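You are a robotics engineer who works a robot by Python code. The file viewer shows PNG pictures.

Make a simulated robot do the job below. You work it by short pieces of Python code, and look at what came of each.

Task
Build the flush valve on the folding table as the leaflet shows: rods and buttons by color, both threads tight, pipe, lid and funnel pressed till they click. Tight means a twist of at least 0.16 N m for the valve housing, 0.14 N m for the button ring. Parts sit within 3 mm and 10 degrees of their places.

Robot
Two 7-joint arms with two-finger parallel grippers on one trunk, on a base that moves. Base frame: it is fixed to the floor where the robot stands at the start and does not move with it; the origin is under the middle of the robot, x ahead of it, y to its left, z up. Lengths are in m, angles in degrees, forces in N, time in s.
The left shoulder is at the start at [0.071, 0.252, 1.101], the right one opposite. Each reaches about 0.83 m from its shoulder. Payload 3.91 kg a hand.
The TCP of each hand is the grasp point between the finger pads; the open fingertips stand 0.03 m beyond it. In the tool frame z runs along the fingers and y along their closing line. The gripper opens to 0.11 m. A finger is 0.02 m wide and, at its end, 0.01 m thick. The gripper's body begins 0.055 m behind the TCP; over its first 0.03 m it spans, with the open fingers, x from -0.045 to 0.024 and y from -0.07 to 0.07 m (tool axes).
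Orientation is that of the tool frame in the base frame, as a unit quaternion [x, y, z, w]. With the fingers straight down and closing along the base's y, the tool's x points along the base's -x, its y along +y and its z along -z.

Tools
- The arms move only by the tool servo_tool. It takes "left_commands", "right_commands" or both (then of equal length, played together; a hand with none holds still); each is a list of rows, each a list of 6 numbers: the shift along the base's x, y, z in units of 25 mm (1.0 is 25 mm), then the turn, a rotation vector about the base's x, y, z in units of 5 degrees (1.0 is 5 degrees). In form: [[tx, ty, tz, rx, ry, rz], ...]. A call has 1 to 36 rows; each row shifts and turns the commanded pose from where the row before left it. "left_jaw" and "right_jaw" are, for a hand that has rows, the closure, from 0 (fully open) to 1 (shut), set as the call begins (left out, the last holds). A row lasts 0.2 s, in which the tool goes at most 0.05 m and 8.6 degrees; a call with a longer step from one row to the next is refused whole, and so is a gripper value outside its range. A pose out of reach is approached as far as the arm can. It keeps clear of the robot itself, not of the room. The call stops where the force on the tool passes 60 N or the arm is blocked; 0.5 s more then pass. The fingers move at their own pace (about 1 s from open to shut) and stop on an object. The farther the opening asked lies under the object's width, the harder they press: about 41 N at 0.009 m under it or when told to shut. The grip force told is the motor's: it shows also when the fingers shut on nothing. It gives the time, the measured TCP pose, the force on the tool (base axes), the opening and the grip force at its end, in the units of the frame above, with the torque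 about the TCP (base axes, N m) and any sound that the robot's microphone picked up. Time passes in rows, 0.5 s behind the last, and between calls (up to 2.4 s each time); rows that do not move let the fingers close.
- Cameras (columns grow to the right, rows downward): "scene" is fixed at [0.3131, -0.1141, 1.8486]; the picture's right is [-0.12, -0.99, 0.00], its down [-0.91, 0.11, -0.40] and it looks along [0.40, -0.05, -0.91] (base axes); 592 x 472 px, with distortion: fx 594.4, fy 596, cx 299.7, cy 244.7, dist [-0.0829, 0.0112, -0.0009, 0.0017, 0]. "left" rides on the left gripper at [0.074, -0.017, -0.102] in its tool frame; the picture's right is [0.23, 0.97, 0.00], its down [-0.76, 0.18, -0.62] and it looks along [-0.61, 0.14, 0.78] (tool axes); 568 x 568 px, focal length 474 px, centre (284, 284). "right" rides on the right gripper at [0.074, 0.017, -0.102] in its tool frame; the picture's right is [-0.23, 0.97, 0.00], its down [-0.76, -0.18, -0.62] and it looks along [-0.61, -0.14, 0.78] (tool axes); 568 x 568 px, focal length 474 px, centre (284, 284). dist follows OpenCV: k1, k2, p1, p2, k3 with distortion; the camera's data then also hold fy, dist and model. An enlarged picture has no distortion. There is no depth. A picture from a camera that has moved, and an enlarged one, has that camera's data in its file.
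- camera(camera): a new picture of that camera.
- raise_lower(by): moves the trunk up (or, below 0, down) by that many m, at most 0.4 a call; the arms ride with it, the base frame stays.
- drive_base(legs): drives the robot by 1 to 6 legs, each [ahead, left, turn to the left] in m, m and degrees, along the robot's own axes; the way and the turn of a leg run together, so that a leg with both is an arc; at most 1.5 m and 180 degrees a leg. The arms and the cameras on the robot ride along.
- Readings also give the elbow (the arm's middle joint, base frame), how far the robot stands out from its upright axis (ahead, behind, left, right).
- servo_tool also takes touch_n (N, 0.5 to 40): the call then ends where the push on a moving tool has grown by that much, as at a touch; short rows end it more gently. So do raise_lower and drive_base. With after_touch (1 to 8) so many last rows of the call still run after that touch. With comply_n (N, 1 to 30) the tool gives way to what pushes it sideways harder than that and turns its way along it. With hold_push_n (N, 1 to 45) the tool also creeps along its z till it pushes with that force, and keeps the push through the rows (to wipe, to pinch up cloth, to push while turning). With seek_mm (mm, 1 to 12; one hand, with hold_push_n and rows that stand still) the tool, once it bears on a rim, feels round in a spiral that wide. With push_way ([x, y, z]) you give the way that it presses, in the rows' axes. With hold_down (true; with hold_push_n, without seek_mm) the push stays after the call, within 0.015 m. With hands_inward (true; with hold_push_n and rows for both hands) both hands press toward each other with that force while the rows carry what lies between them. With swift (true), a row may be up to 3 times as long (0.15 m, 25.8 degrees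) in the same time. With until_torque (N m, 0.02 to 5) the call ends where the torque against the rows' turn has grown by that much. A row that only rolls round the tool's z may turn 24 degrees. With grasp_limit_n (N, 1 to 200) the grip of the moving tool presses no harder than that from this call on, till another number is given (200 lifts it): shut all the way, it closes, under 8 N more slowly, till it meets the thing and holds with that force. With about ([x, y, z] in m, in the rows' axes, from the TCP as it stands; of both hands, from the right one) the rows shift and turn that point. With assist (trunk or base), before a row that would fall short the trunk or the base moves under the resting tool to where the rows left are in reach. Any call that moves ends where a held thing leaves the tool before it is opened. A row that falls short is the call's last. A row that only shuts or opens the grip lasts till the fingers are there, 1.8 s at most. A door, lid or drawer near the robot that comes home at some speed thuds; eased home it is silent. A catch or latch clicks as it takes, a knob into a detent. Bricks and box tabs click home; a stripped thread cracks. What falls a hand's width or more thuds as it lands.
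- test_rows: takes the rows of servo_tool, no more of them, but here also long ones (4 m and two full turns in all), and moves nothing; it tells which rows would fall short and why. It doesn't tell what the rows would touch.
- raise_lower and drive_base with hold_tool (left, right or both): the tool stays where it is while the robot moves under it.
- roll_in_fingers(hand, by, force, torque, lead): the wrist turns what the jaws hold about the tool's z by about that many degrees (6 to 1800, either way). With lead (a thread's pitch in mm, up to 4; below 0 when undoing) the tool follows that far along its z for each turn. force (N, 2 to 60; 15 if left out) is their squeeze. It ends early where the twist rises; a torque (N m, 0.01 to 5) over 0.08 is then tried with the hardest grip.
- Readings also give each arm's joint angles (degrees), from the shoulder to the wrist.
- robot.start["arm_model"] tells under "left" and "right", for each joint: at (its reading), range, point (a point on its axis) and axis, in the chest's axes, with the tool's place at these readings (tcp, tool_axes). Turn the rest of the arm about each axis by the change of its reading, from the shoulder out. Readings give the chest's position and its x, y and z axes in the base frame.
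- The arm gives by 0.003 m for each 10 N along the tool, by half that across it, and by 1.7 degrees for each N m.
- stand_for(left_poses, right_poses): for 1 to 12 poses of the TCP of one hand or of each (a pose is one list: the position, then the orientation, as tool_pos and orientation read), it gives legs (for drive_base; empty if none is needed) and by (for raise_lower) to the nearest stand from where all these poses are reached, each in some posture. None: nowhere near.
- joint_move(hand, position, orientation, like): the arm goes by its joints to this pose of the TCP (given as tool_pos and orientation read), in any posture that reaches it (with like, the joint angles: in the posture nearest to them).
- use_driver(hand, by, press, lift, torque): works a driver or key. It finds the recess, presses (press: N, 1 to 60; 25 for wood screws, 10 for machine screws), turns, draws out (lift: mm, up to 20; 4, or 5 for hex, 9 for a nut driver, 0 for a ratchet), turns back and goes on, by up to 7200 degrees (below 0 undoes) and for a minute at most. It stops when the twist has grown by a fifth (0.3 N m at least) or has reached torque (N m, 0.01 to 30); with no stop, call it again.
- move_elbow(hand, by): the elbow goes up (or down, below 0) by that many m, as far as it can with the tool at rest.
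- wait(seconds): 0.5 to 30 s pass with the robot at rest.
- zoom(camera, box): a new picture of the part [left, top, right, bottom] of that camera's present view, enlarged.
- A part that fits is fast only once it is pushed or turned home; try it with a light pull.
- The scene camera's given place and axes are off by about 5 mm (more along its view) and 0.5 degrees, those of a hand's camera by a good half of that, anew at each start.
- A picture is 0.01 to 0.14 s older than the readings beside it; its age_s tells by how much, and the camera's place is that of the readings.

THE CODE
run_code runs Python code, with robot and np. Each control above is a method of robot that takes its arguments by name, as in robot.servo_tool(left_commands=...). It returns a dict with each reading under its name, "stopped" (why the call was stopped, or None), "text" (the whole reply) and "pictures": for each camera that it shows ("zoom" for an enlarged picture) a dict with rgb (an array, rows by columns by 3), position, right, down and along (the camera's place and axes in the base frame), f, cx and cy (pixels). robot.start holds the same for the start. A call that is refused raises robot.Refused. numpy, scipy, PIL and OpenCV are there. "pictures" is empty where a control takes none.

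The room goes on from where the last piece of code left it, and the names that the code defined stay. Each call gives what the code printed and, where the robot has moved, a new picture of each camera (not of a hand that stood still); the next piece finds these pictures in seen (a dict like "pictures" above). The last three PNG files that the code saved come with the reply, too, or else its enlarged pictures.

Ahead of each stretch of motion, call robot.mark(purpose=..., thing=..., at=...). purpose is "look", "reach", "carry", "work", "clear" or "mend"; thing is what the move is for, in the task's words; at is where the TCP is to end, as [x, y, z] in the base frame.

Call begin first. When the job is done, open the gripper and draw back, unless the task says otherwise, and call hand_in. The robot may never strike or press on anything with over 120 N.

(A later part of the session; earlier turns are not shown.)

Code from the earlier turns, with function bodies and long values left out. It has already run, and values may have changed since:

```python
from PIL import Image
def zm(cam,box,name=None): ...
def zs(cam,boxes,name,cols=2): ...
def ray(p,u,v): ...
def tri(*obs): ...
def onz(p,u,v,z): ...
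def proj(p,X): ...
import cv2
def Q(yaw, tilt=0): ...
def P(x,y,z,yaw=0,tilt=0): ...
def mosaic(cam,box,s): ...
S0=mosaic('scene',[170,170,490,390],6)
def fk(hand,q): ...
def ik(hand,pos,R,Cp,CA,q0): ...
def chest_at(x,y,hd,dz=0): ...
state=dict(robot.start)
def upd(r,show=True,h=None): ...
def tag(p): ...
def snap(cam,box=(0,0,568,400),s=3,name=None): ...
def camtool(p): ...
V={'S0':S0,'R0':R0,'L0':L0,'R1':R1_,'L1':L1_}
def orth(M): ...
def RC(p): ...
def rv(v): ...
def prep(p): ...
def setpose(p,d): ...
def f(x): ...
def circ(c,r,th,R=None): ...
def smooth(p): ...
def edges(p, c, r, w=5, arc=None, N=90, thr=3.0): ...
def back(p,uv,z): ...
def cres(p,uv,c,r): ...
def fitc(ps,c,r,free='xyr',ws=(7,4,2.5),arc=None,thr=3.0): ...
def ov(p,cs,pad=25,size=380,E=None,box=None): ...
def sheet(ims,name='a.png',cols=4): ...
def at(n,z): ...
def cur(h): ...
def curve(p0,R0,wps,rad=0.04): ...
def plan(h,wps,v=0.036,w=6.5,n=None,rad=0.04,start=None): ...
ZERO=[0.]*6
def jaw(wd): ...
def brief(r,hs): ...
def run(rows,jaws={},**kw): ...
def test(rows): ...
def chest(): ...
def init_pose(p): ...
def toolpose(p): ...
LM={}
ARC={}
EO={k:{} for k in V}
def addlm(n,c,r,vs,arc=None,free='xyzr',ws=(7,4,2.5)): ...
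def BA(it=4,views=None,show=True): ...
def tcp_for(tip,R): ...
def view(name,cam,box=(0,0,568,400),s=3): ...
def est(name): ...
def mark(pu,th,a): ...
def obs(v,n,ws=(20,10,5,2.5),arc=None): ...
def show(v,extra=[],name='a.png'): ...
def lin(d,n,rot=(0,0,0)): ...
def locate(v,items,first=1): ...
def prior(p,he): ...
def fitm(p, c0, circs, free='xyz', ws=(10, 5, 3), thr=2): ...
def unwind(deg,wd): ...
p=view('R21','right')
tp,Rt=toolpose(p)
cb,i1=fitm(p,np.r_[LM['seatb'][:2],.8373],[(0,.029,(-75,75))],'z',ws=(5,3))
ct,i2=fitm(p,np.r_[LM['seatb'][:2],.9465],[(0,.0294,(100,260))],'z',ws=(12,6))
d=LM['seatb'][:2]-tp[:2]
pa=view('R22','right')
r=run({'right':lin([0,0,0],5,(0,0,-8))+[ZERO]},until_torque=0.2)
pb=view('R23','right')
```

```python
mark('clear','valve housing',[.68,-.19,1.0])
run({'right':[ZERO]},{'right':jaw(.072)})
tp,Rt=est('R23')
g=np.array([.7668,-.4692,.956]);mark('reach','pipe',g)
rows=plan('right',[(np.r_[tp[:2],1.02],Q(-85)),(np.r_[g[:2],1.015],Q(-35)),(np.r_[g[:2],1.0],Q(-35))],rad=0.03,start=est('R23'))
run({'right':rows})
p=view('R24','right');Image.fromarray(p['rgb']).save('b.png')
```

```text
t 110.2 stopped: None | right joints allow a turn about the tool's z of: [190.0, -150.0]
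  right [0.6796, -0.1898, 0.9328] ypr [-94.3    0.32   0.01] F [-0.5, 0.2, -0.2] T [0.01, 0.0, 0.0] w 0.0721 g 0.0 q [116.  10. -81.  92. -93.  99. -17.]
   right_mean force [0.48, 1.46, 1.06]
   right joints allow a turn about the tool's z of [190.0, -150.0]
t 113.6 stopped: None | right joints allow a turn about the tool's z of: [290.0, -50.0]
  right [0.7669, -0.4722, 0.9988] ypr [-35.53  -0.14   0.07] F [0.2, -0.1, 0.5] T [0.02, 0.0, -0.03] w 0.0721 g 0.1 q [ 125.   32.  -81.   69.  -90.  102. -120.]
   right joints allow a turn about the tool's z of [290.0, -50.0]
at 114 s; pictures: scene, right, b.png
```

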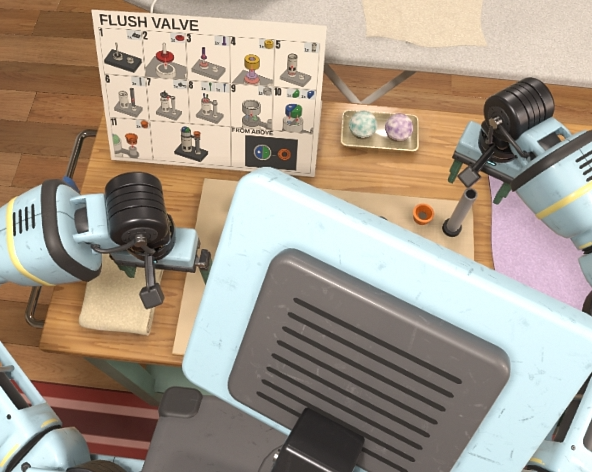

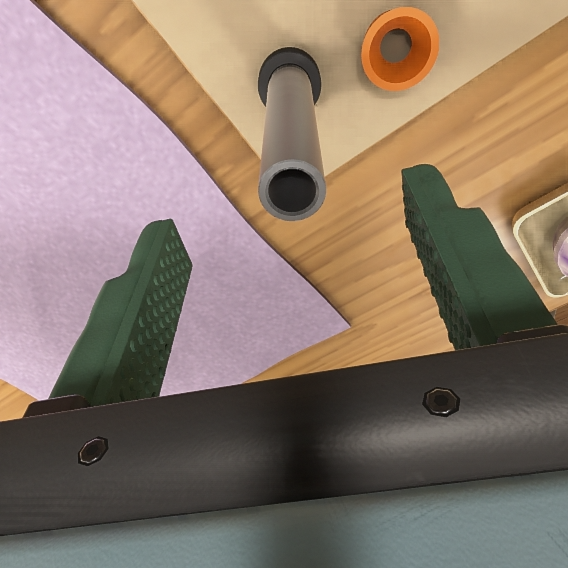

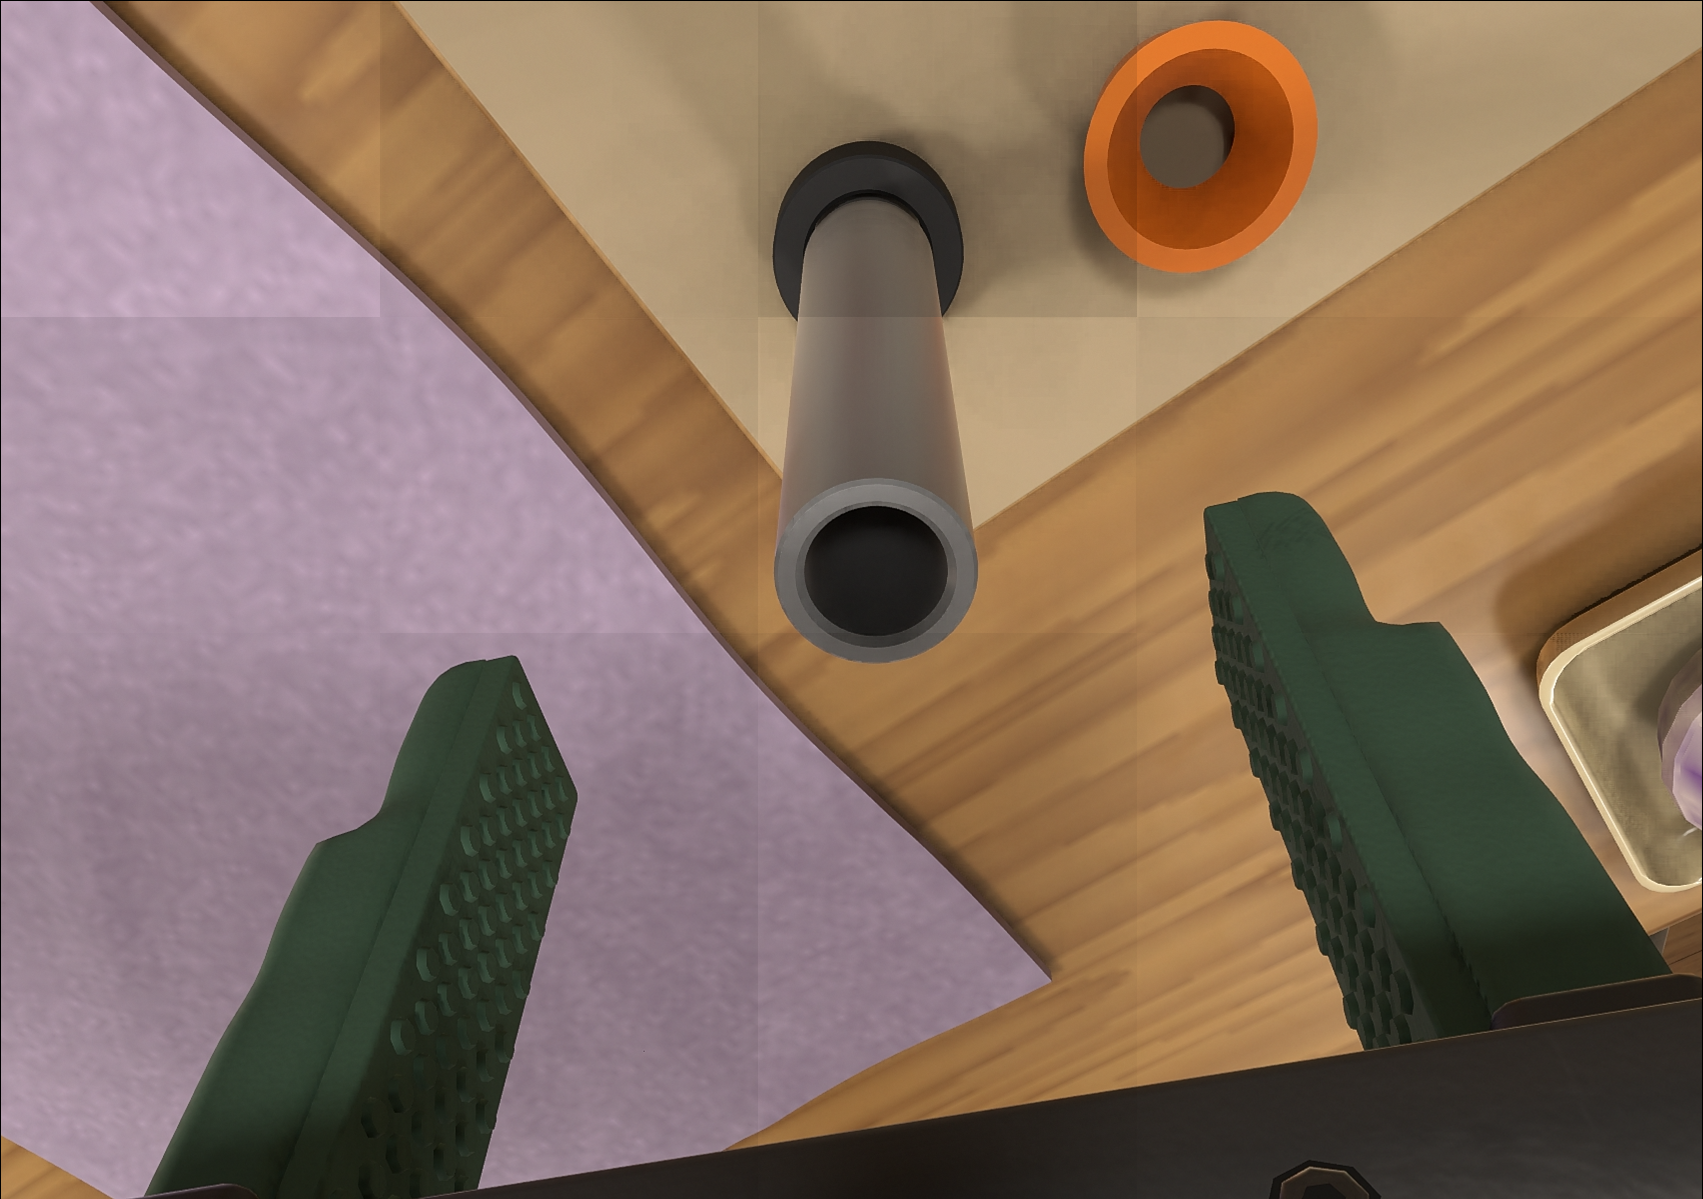

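```python
locate('R24',['fun'],1)
c0=tri((S0,1805,149),(p,876,571))[0];print(c0)
addlm('pipei',c0,.0085,'S0 R2 R24');addlm('pipeo',c0,.012,'S0 R2 R24',(80,280))
addlm('hold',np.array([.7665,-.4695,.8218]),.018,'S0 R1 R2 R24',[(75,125),(235,285)])
BA();print(LM['pipei'],LM['pipeo'],LM['hold'],LM['fun'])
q=V['R3'];ims=[ov(q,[(np.r_[LM['hold'][:2],z],r)],size=500) for z,r in[(.8288,.012),(.8218,.018)]]
c,r,E,e=fitc(q,np.r_[LM['hold'][:2],.8288],.012,'z',ws=(8,4,3),arc=(-60,60));print(c,r,e)
sheet(ims)
```

```text
worst [(5.9, ('prior', 'R24')), (0.2, ('R24', 'fun'))]
R24 tcp-reading mm [-0.06  1.18 -0.3 ] [-0.1  0.2 -0.8 -0.3 -1.4  0.1  0.1 -0.1  0.9]
[ 0.767  -0.4699  0.9492]
pipei [ 0.7668 -0.4695  0.9498  0.0084] 0.044
pipeo [ 0.7668 -0.4695  0.9504  0.0119] 0.058
hold [ 0.767  -0.4695  0.822   0.018 ] 0.039
worst [(9.9, ('prior', 'R15')), (9.4, ('prior', 'R18')), (7.9, ('prior', 'R7')), (7.4, ('fg', 0)), (6.9, ('prior', 'R6')), (6.9, ('prior', 'R17')), (6.5, ('prior', 'R11')), (6.3, ('prior', 'R24'))]
HE {'right': array([ 3.46, -0.41, -1.22, -0.  ,  0.2 ,  0.31]), 'left': array([-2.68,  0.33,  1.17, -0.08,  0.24, -0.17])} [ 9.6484 55.4059 29.886 ]
R19 tcp-reading mm [-0.04  0.1  -0.62] [-0.1 -0.4  0.1 -0.6 -0.3  0.1  0.1  0.7 -0.6]
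R20 tcp-reading mm [ 0.54 -0.57  0.05] [ 0.5 -0.2 -0.6 -0.2 -1.  -0.6 -0.8  0.5 -0.3]
R21 tcp-reading mm [-0.45 -0.53  0.88] [-1.  -0.   0.4 -0.8 -0.7 -0.5  0.5 -0.1  0.1]
R22 tcp-reading mm [ 0.99 -0.19  0.19] [-0.1  0.  -0.7  0.   0.5 -0.2  0.2 -0.4  0.9]
R23 tcp-reading mm [ 1.15 -0.24  0.24] [-0.2  0.7  0.3  0.4  0.7 -1.   0.4 -0.8  0.8]
R24 tcp-reading mm [-0.08  1.31 -0.45] [-0.3  0.2 -0.9 -0.3 -1.2 -0.  -0.1 -0.1  0.8]
[ 0.7666 -0.4692  0.9501  0.0084] [ 0.7666 -0.4692  0.9507  0.0119] [ 0.7668 -0.4692  0.8223  0.018 ] [ 0.7966 -0.4161  0.833   0.02  ]
[ 0.7668 -0.4692  0.8293] 0.012 0.046415177392402154
at 114 s; pictures: a.png
```

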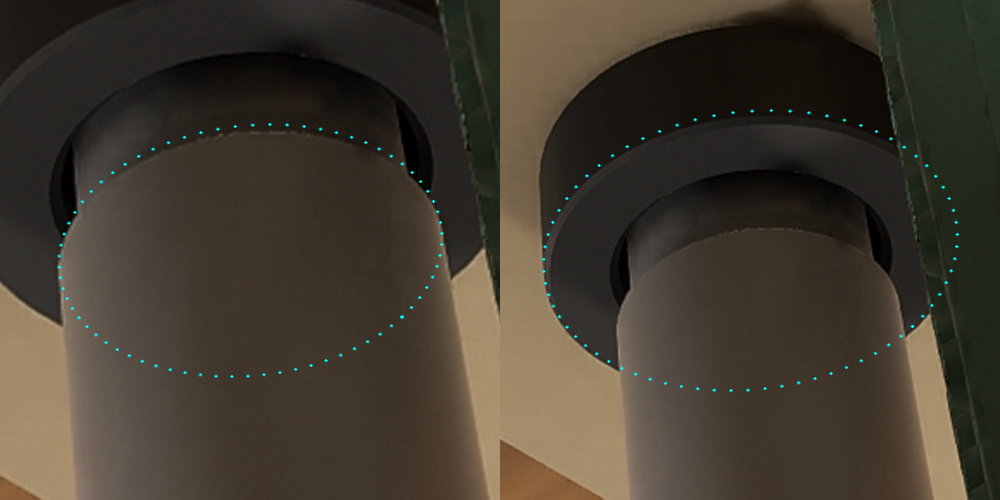

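```python
g=np.r_[LM['pipeo'][:2],.951]
run({'right':plan('right',[(g,Q(-35))],v=.025,start=est('R24'))},{'right':jaw(.04)})
r=run({'right':[ZERO]},{'right':1.0},grasp_limit_n=200)
assert .02<r['right_gripper_width']<.025
p=view('R25','right');locate('R25',['fun','hold'],1);tp,Rt=toolpose(p)
ct,i0=fitm(p,LM['pipeo'][:3],[(0,.012,(120,240)),(-.0006,.0085,None)],'xyz');pt_=Rt.T@(ct-tp)
cs,i1=fitm(p,ct-[0,0,.1214],[(0,.012,(-75,75))],'xy',ws=(6,3));ps_=Rt.T@(cs-tp);sheet([i0,i1],'c.png')
g=np.r_[LM['sock'][:2],1.004];mark('carry','pipe',[g[0],g[1],.976])
run({'right':plan('right',[(tp+[0,0,.075],Q(-35)),(g+[0,0,.02],Q(-35)),(g,Q(-35))],rad=0.04,v=.03,start=est('R25'))})
p=view('R26','right');Image.fromarray(p['rgb']).save('b.png')
```

```text
t 114.9 stopped: None | right joints allow a turn about the tool's z of: [290.0, -50.0]
  right [0.7671, -0.4675, 0.9516] ypr [-35.28  -0.     0.  ] F [0.4, 0.4, -0.1] T [0.01, -0.05, -0.04] w 0.043 g 0.1 q [ 120.   33.  -82.   72.  -92.   98. -119.]
   right joints allow a turn about the tool's z of [290.0, -50.0]
t 115.6 stopped: None | right joints allow a turn about the tool's z of: [290.0, -50.0]
  right [0.767, -0.4676, 0.9518] ypr [-35.28   0.11   0.03] F [0.3, 0.8, -0.3] T [0.03, -0.03, 0.0] w 0.0225 g 41.3 q [ 120.   33.  -82.   72.  -92.   98. -119.]
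   right_mean force [-0.22, -0.34, 0.02]
   right joints allow a turn about the tool's z of [290.0, -50.0]
worst [(4.9, ('prior', 'R25')), (0.3, ('R25', 'fun')), (0.2, ('R25', 'hold'))]
R25 tcp-reading mm [-0.29 -0.61 -0.19] [-0.2  0.5 -0.  -1.6 -0.5 -1.1 -0.2  0.1  0.1]
fit [ 767.59 -469.2   949.81] in tool [-1.29 -0.29  1.81] res 0.026
fit [ 767.11 -469.24  828.41] in tool [ -0.74  -0.6  123.21] res 0.041
t 118.7 stopped: None | right joints allow a turn about the tool's z of: [270.0, -90.0]
  right [0.6651, -0.2566, 1.0034] ypr [-34.8    0.11   0.03] F [0.0, -0.5, -1.5] T [-0.03, -0.02, -0.02] w 0.0225 g 40.8 q [128.  22. -83.  99. -81.  98. -79.]
   right joints allow a turn about the tool's z of [270.0, -90.0]
at 119 s; pictures: scene, right, c.png, b.png
```

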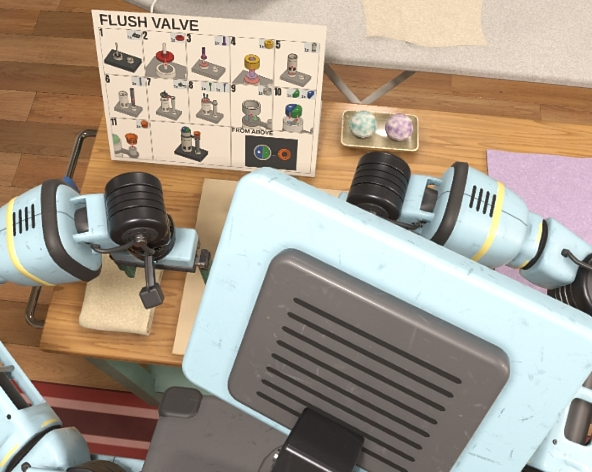

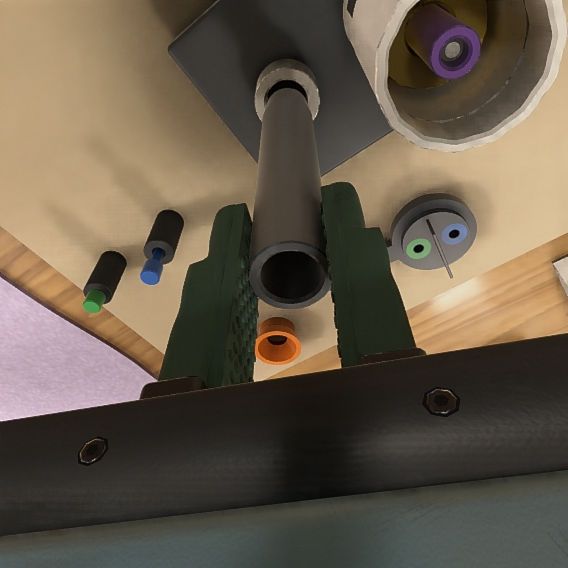

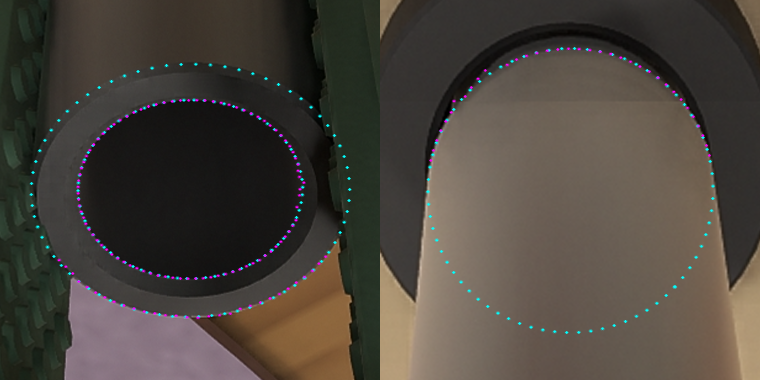

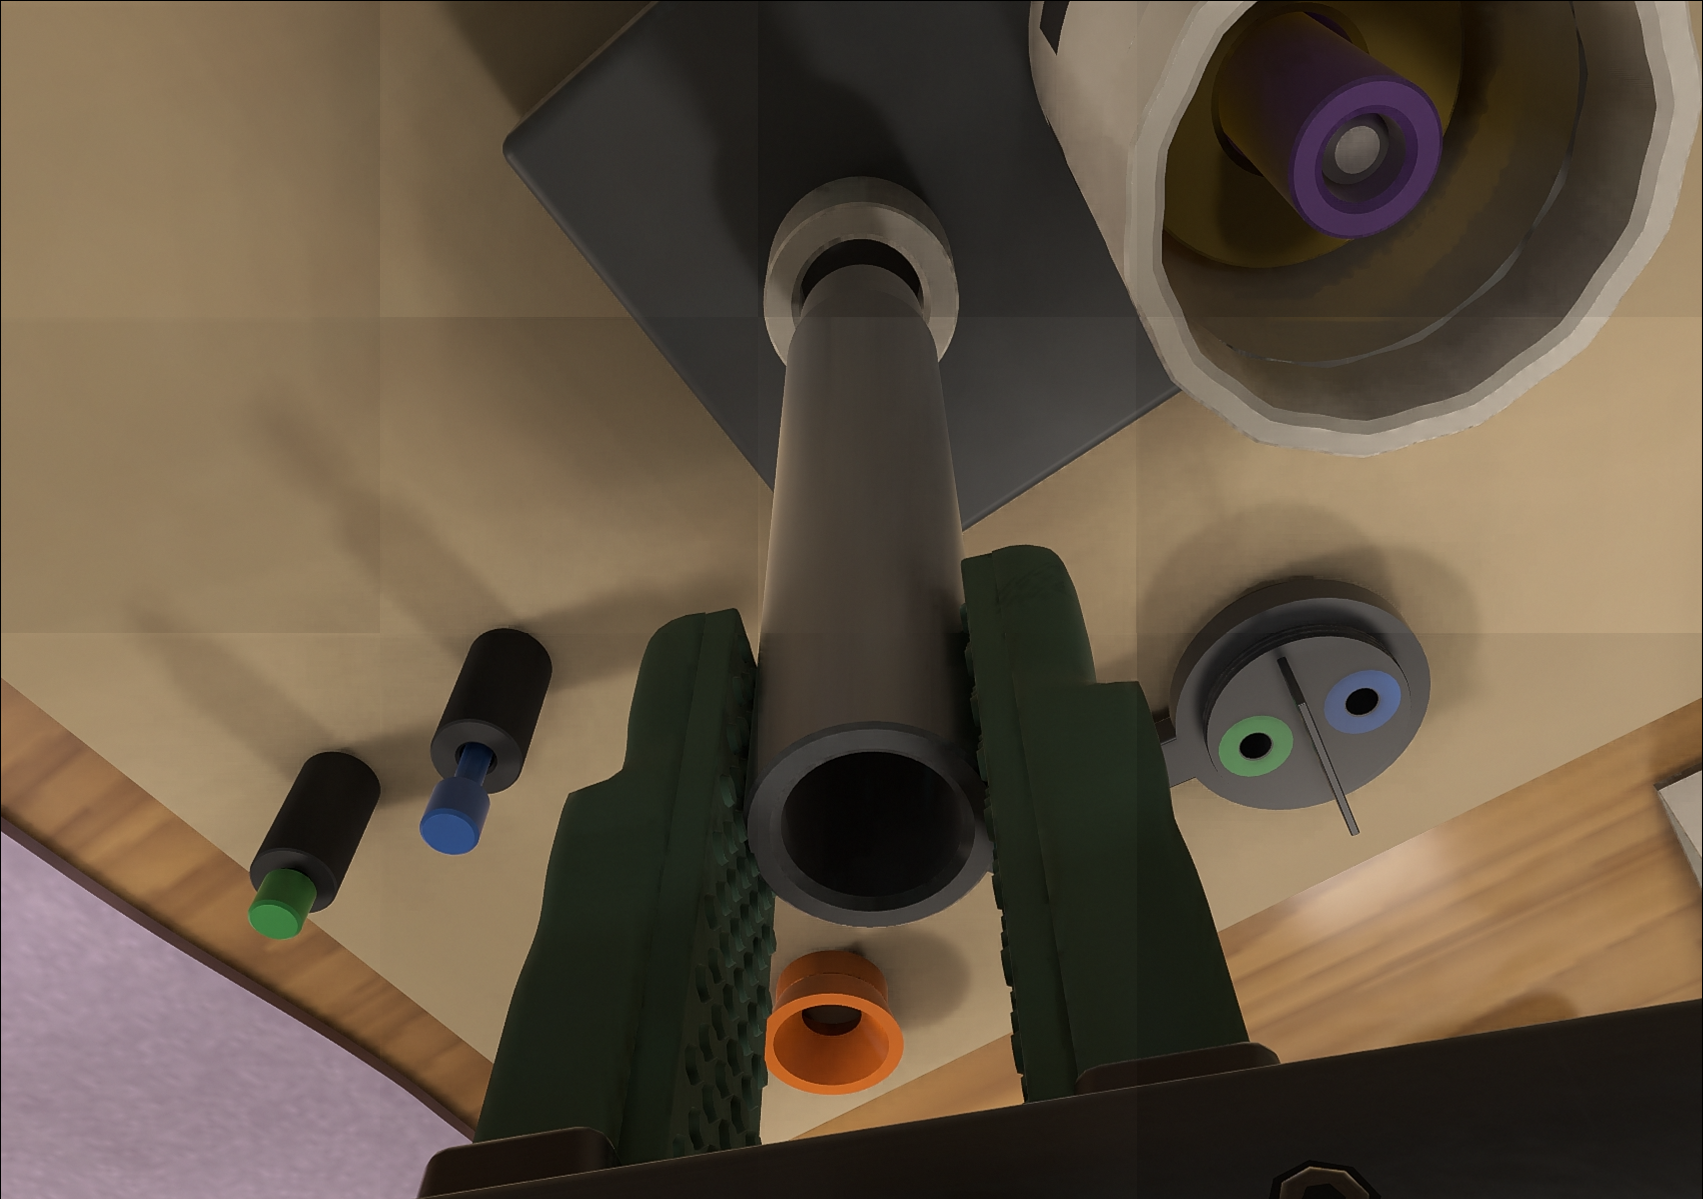

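```python
locate('R26',['fun','lg','lb','brod','grod'],1)
ck,i3=fitm(p,LM['sock'][:3],[(0,.017,[(70,125),(235,290)]),(-.0172,.017,(-55,55)),(-.0008,.011,(-70,70))],'xy',ws=(5,3));print(LM['sock'])
obs('R26','sock',ws=(5,3),arc=[(70,125),(235,290)]);BA(show=False)
tp,Rt=toolpose(p)
ck,i3=fitm(p,LM['sock'][:3],[(0,.017,[(70,125),(235,290)]),(-.0172,.017,(-55,55)),(-.0008,.011,(-70,70))],'xy',ws=(5,3));print(LM['sock'])
ct,i0=fitm(p,tp+Rt@pt_,[(0,.012,(120,240)),(-.0006,.0085,None)],'xyz',ws=(5,3))
cs,i1=fitm(p,tp+Rt@ps_,[(0,.012,[(40,75),(285,320)])],'xy',ws=(4,3))
c,r,E,e=fitc(p,cs-[0,0,.0175],.0105,'r',ws=(6,3),arc=(-65,65));print(r,e)
cb,i2=fitm(p,cs-[0,0,.0175],[(0,.0105,(-70,70))],'xy',ws=(5,3))
pu,i4=fitm(p,np.r_[LM['seatb'][:2],.931],[(0,.0085,(80,280))],'xyz',ws=(10,5,3))
show('R26',[i0,i1,i2,i3,i4])
```

```text
worst [(3.7, ('prior', 'R26')), (1.9, ('R26', 'grod')), (0.5, ('R26', 'fun')), (0.1, ('R26', 'lg')), (0.1, ('R26', 'lb')), (0.1, ('R26', 'brod'))]
R26 tcp-reading mm [-0.26 -0.77  0.72] [ 0.2  0.4 -0.2  0.2  1.  -0.5 -0.5  0.1  0.3]
fit [ 664.75 -257.65  853.56] in tool [  0.08  -0.35 150.56] res 0.047
[ 0.6648 -0.2575  0.8536  0.017 ]
fit [ 664.83 -257.6   853.58] in tool [  0.07  -0.37 150.53] res 0.047
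[ 0.6648 -0.2575  0.8536  0.017 ]
fit [ 665.9  -258.37 1002.12] in tool [-1.42 -0.34  1.99] res 0.028
fit [ 665.43 -258.13  880.9 ] in tool [ -0.76  -0.46 123.21] res 0.006
0.010631239970594692 0.003161577339630753
fit [ 665.29 -258.04  863.4 ] in tool [ -0.58  -0.47 140.71] res 0.007
fit [ 679.2 -189.5  933.4] in tool [27.08 63.76 70.7 ] res 0.014
at 119 s; pictures: a.png
```

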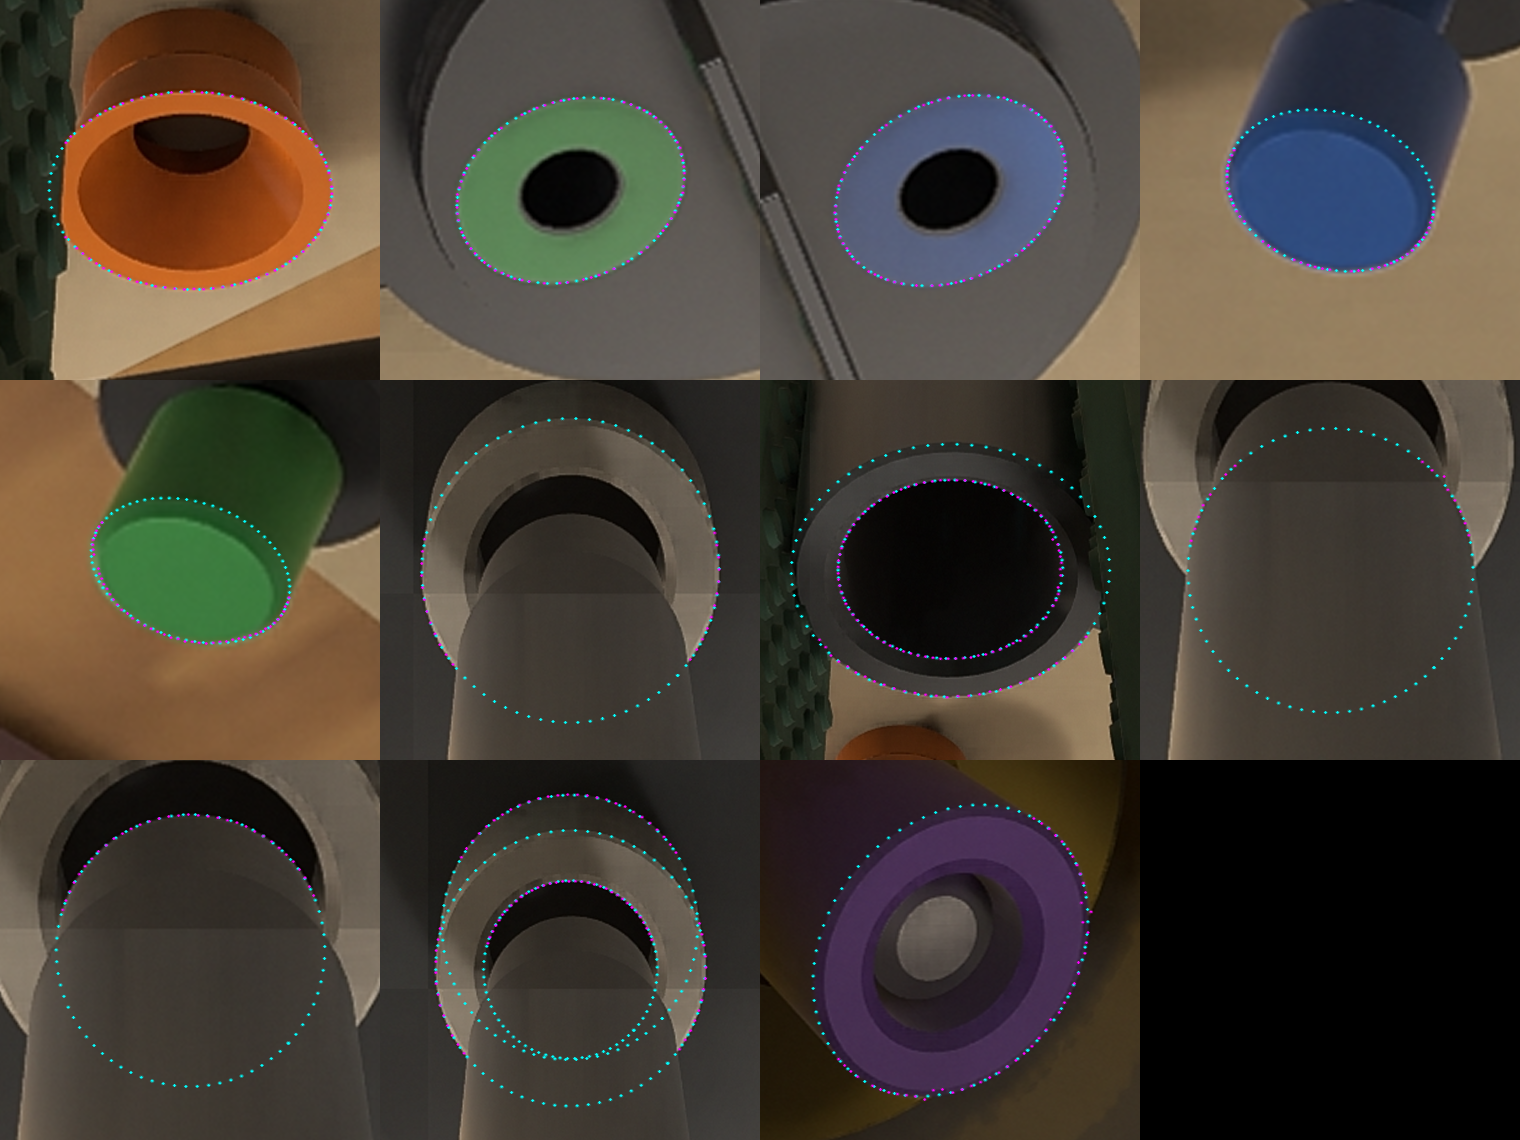

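```python
d=ck[:2]-cb[:2]
r=run({'right':lin([d[0],d[1],-.005],1)+lin([0,0,-.025],10)},touch_n=7,comply_n=2)
```

```text
t 121.5 stopped: stopped in row 11 (right hand): the force on the tool changed by as much as was asked; the commanded pose now lies on the row's line, as far along as the tool got | right joints allow a turn about the tool's z of: [250.0, -90.0] / heard: snap / stopped in row 11 (right hand): the force on the tool changed by as much as was asked; the commanded pose now lies on the row's line, as far along as the tool got
  right [0.6642, -0.2561, 0.9765] ypr [-34.8    0.08   0.14] F [0.5, 0.3, -0.5] T [-0.03, -0.03, 0.02] w 0.0225 g 40.8 q [126.  22. -85. 100. -84.  96. -79.]
   right joints allow a turn about the tool's z of [250.0, -90.0]
at 121 s; pictures: scene, right
```

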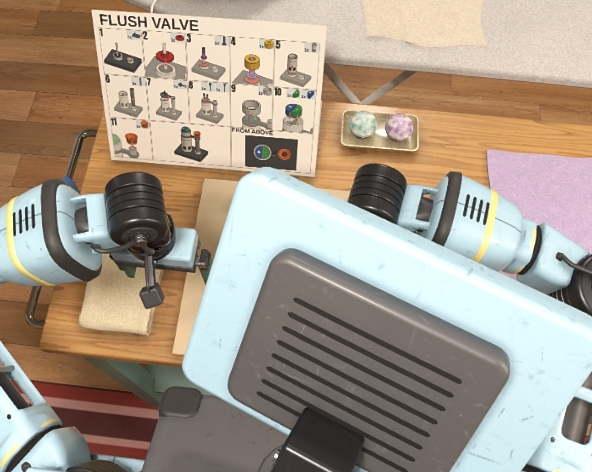

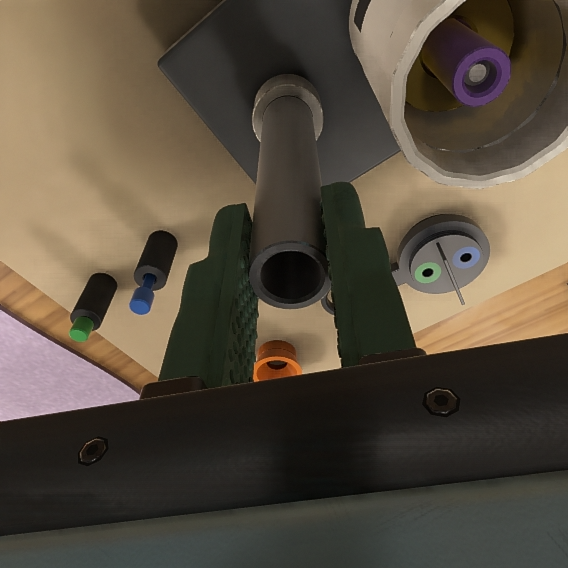

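```python
mark('work','pipe',[.665,-.2575,.9765])
r=run({'right':lin([0,0,-.004],2)+[ZERO]*2})
r=run({'right':lin([0,0,.0052],2)+[ZERO]*3})
```

```text
t 122.3 stopped: None | right joints allow a turn about the tool's z of: [250.0, -90.0]
  right [0.6641, -0.2561, 0.9765] ypr [-34.8    0.08   0.14] F [0.0, 0.0, 8.3] T [-0.05, 0.09, 0.03] w 0.0225 g 40.8 q [126.  22. -85. 100. -84.  96. -79.]
   right_mean force [0.01, -1.32, 8.24]
   right joints allow a turn about the tool's z of [250.0, -90.0]
t 123.4 stopped: None | right joints allow a turn about the tool's z of: [250.0, -90.0]
  right [0.6643, -0.2562, 0.9765] ypr [-34.66  -0.03   0.11] F [-0.6, -0.9, -4.8] T [0.04, -0.03, 0.05] w 0.0225 g 41.3 q [126.  22. -85. 100. -84.  96. -79.]
   right_mean force [-0.43, 0.04, -4.79]
   right joints allow a turn about the tool's z of [250.0, -90.0]
at 123 s; pictures: scene
```

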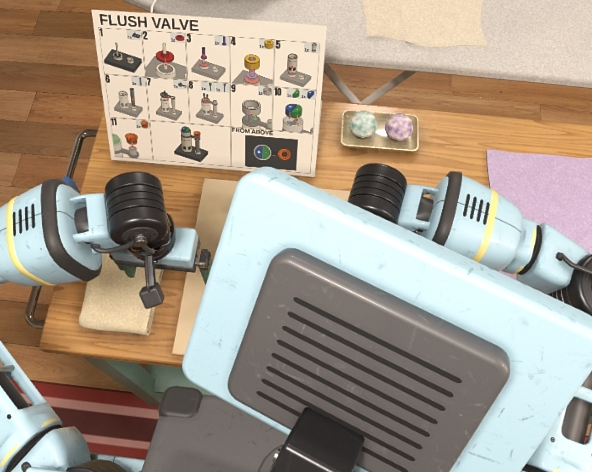

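```python
p=view('R27','right');locate('R27',['lg','lb','brod','grod',('sock',[(70,110),(250,290)])],1)
tp,Rt=toolpose(p)
ptop,i0=fitm(p,tp+Rt@pt_,[(0,.012,(120,240)),(-.0006,.0085,None)],'xyz',ws=(5,3))
lc=(LM['lb'][:3]+LM['lg'][:3])/2;print(lc,LM['lb'],LM['lg'],LM['lr'])
ps=[V[v] for v in('R13','R17','R26','R27','L1')];ims=[]
for z,r,arc,fr in[(.8285,.029,(100,260),'zr'),(.821,.029,(-50,50),'z'),(.8335,.0225,(100,260),'zr')]:
    c,r,E,e=fitc(ps,np.r_[lc[:2],z],r,fr,arc=arc,ws=(6,4,2.5),thr=1.5);print(c,r,e);ims.append(ov(ps[0],[(c,r)],E=E[0],size=500))
for z,r,arc,fr in[(.821,.0175,(-50,50),'z'),(.8275,.013,(-60,60),'r')]:
    c,r,E,e=fitc([V[v] for v in('R5','R10','R4','R15','L1')],np.r_[LM['lr'][:2],z],r,fr,arc=arc,ws=(6,4,2.5));print(c,r,e);ims.append(ov(V['R5'],[(c,r)],E=E[0],size=500))
print('fin',tri((V['R13'],78,712),(V['R26'],1355,834),(V['R17'],147,607)),tri((V['R13'],217,613),(V['R26'],1302,706)),tri((V['R13'],251,565),(V['R26'],1282,658)))
ims.append(ov(V['R15'],[(np.r_[lc[:2],.821],.029)],size=500))
sheet(ims,cols=3)
```

```text
worst [(1444.9, ('R27', 'lg')), (6.0, ('prior', 'R27')), (1.0, ('R27', 'grod')), (0.4, ('R27', 'lb')), (0.3, ('R27', 'brod')), (0.3, ('R27', 'sock'))]
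R27 tcp-reading mm [ 0.14 -0.85  0.72] [-0.8 -0.2 -0.9 -0.3  0.  -0.8  0.5  0.5  1.1]
fit [ 665.38 -258.11  975.29] in tool [-1.38 -0.34  1.92] res 0.026
[ 0.8078 -0.2633  0.8345] [ 0.812  -0.2516  0.8344  0.0085] [ 0.8035 -0.2751  0.8346  0.0085] [ 0.7846 -0.3294  0.8274  0.0175]
[ 0.8078 -0.2633  0.8281] 0.028990693268038374 0.0015852447369929523
[ 0.8078 -0.2633  0.8195] 0.029 0.04199171040934237
[ 0.8078 -0.2633  0.8364] 0.02207694331772718 0.23765570209356365
[ 0.7846 -0.3294  0.8194] 0.0175 0.0641572602492306
[ 0.7846 -0.3294  0.8275] 0.013756680931248074 0.18777920173895268
fin (array([ 0.8252, -0.2696,  0.8543]), [0.1, 0.1, 0.0]) (array([ 0.7874, -0.2563,  0.8558]), [0.3, 0.3]) (array([ 0.7899, -0.2567,  0.8333]), [0.1, 0.1])
at 123 s; pictures: a.png
```

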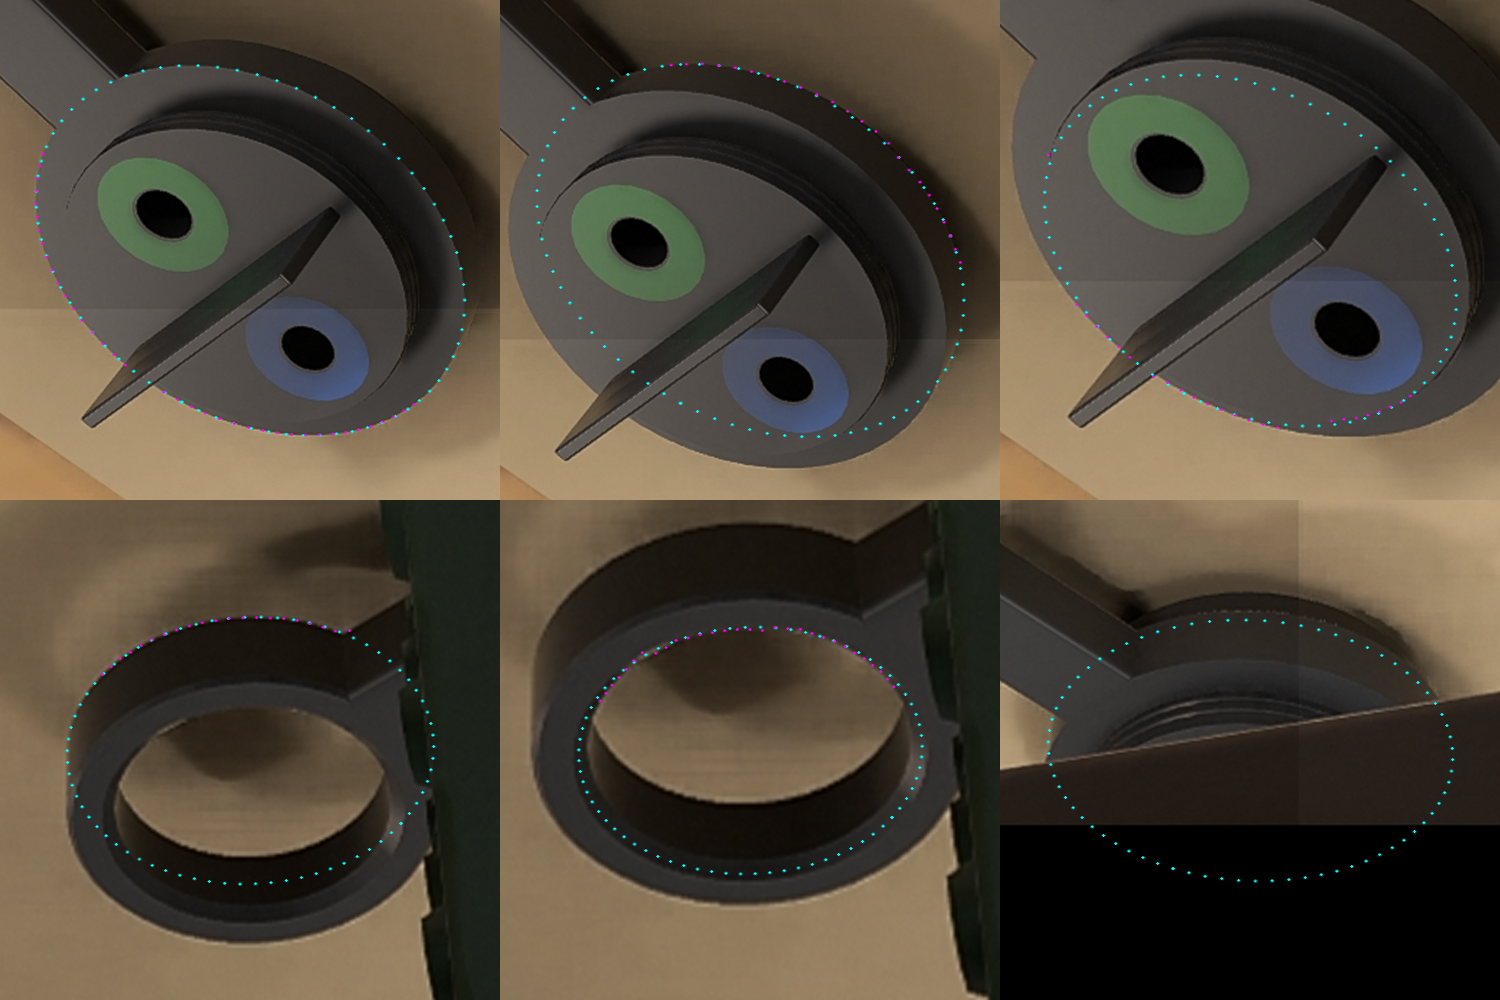

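```python
EO['R27'].pop('lg')
mark('clear','pipe',[.665,-.2575,1.03])
run({'right':lin([0,0,-.001],1)},{'right':jaw(.04)})
g=np.r_[lc[:2],.8517];mark('reach','lid',g)
rows=plan('right',[(np.r_[tp[:2],1.04],Q(-42)),(np.r_[g[:2]-[.01,0],1.02],Q(-95)),(np.r_[g[:2],.90],Q(-109.6))],rad=0.03,start=est('R27'))
test({'right':rows})
run({'right':rows})
p=view('R28','right');Image.fromarray(p['rgb']).save('b.png');print(state['right_elbow'])
```

```text
t 124.1 stopped: None | right joints allow a turn about the tool's z of: [250.0, -90.0]
  right [0.665, -0.2565, 0.9771] ypr [-34.66  -0.03   0.11] F [-0.5, -0.2, 0.8] T [0.0, -0.01, 0.03] w 0.0407 g 0.0 q [126.  22. -85. 100. -84.  96. -79.]
   right joints allow a turn about the tool's z of [250.0, -90.0]
every row is in reach
t 127.7 stopped: None | right joints allow a turn about the tool's z of: [200.0, -140.0]
  right [0.8103, -0.2639, 0.8988] ypr [-109.63    0.13    0.19] F [-0.7, 0.1, -0.5] T [0.04, -0.02, 0.04] w 0.0407 g 0.0 q [120.   5. -91.  57. -90.  89. -32.]
   right joints allow a turn about the tool's z of [200.0, -140.0]
[0.551, -0.4324, 1.0968]
at 128 s; pictures: scene, right, b.png
```

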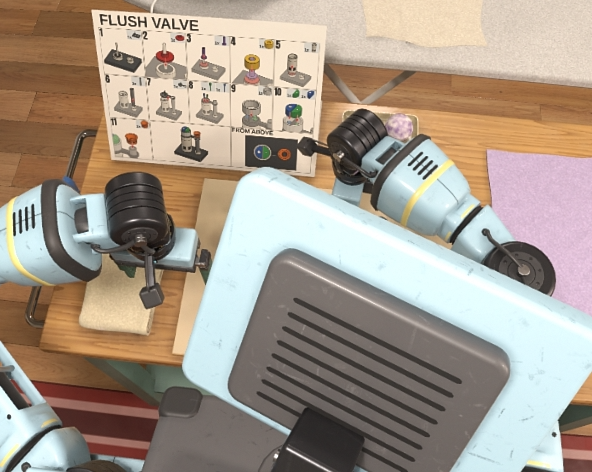

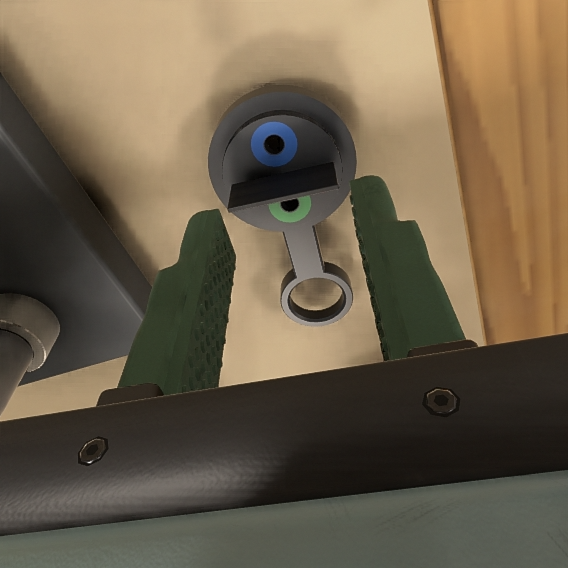

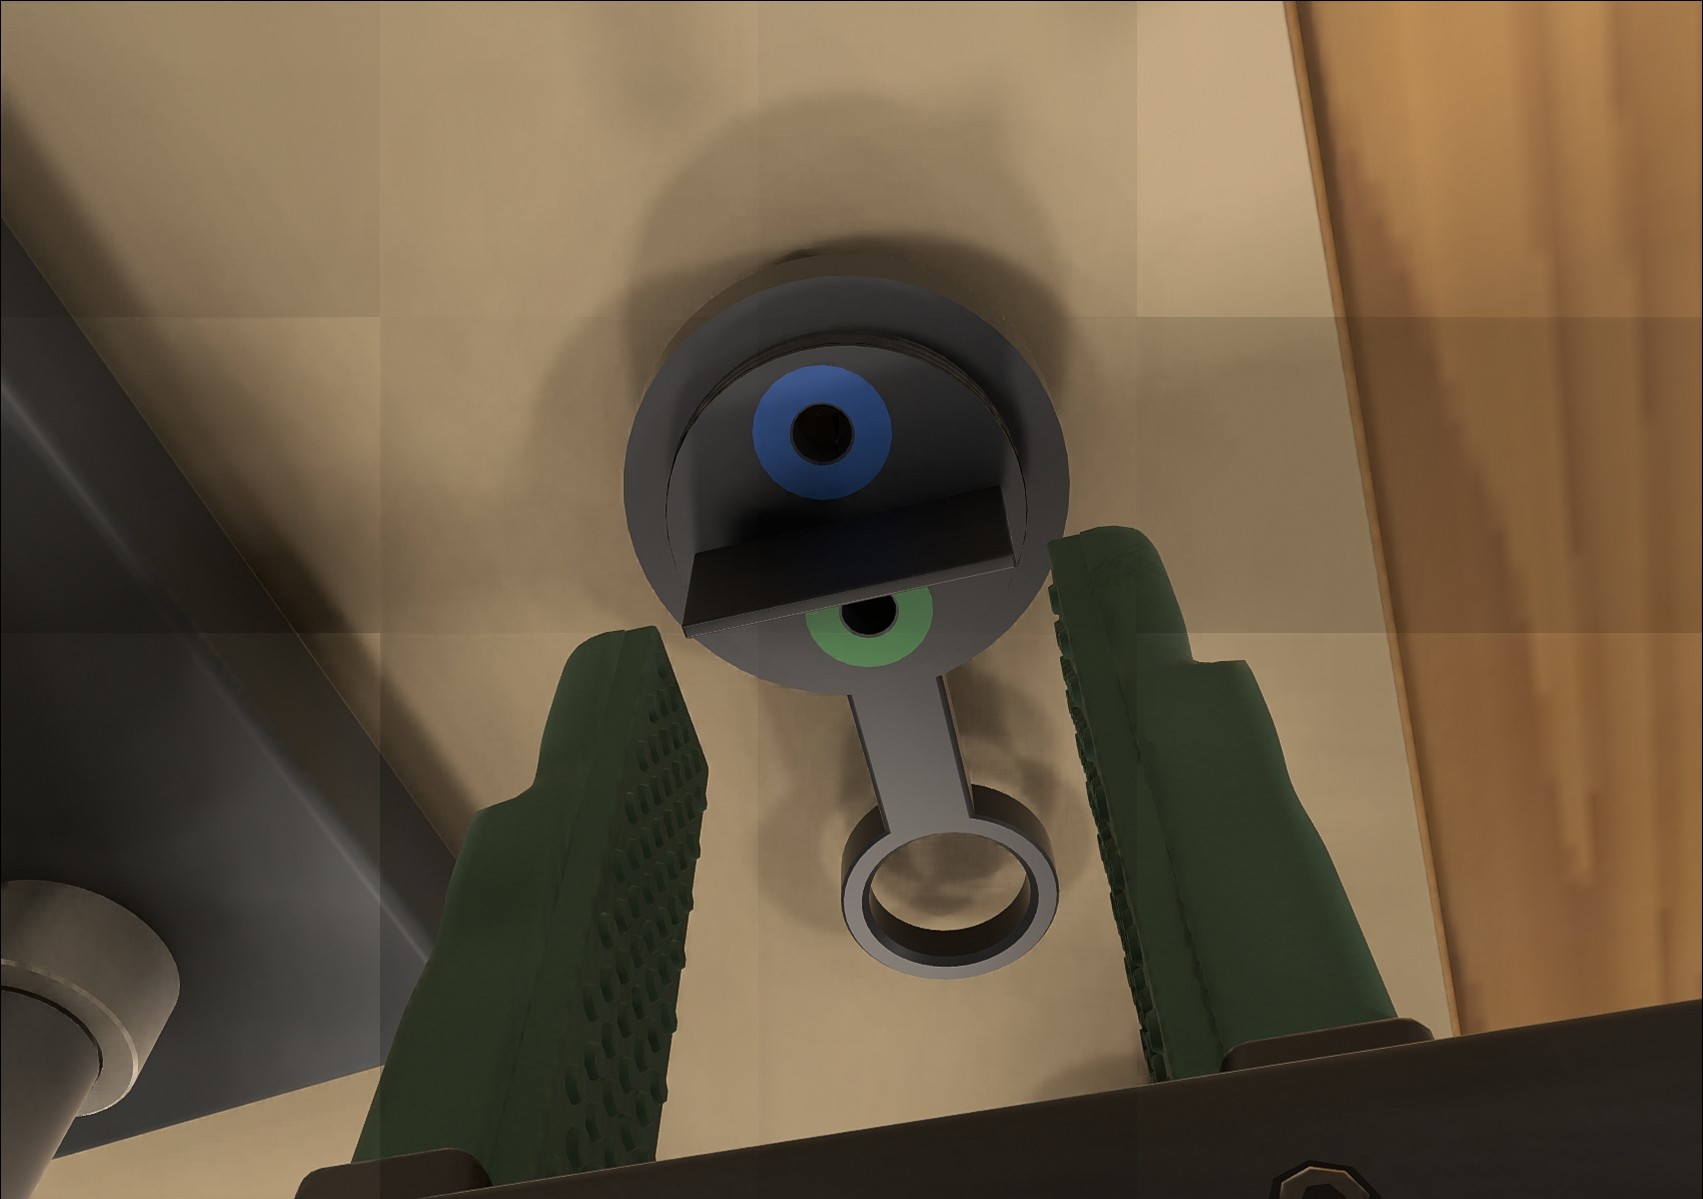

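```python
LM['lf']=np.r_[lc[:2],.8281,.029];ARC['lf']=(80,280)
for v in('R13','R17','R26','R27','L1'): obs(v,'lf',ws=(3,2))
locate('R28',['lb','lf',('lg',(80,280)),'lr',('sock',(30,130))],1);BA(show=False)
print(LM['lb'],LM['lg'],LM['lf'],LM['lr']);show('R28')
c,r,E,e=fitc(p,LM['lr'][:3]-[0,0,.007],.0128,'zr',ws=(8,4,3),arc=(110,250));print(c,r,e)
c,r,E,e=fitc(p,LM['lb'][:3],.0036,'r',ws=(4,3));print(c,r,e)
g=np.r_[LM['lf'][:2],.8517];print(est('R28')[0])
run({'right':plan('right',[(g,Q(-109.4))],v=.018,start=est('R28'))},{'right':jaw(.072)})
p=view('R29','right');locate('R29',['lb',('lf',[(60,80),(130,160),(200,230),(280,300)]),'lr'],1);print(est('R29')[0]-g)
```

```text
numpy/_core/fromnumeric.py:3860: RuntimeWarning: Mean of empty slice.
  return _methods._mean(a, axis=axis, dtype=dtype,
numpy/_core/_methods.py:144: RuntimeWarning: invalid value encountered in scalar divide
  ret = ret.dtype.type(ret / rcount)
worst [(6.6, ('R28', 'lg')), (6.1, ('R28', 'lr')), (4.5, ('prior', 'R28')), (1.2, ('R28', 'lb')), (0.9, ('R28', 'lf'))]
R28 tcp-reading mm [-0.25 -0.36 -0.23] [ 0.8 -0.2 -0.2  0.7 -0.5 -1.3  0.2 -0.3  0.9]
[ 0.812  -0.2515  0.8344  0.0085] [ 0.8037 -0.2751  0.8344  0.0085] [ 0.8078 -0.2633  0.8281  0.029 ] [ 0.7845 -0.3293  0.8276  0.0175]
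[ 0.7845 -0.3293  0.8203] 0.012940243363714517 0.0014844385449654801
[ 0.812  -0.2515  0.8344] 0.0039017187277038596 0.056188833742185515
[ 0.8101 -0.2642  0.8986]
t 129.0 stopped: None | right joints allow a turn about the tool's z of: [200.0, -140.0]
  right [0.8077, -0.2612, 0.8535] ypr [-109.63    0.19   -0.13] F [-0.3, 0.3, -0.7] T [0.0, 0.0, 0.02] w 0.0727 g 0.0 q [116.   5. -93.  56. -92.  85. -31.]
   right joints allow a turn about the tool's z of [200.0, -140.0]
worst [(10.6, ('prior', 'R29')), (0.4, ('R29', 'lb')), (0.2, ('R29', 'lf'))]
R29 tcp-reading mm [-0.89 -0.8  -0.46] [-0.2  0.7 -0.1  2.2  1.1 -0.8  0.3 -0.8  0.1]
[-0.001   0.0013  0.0013]
at 129 s; pictures: scene, right, a.png
```

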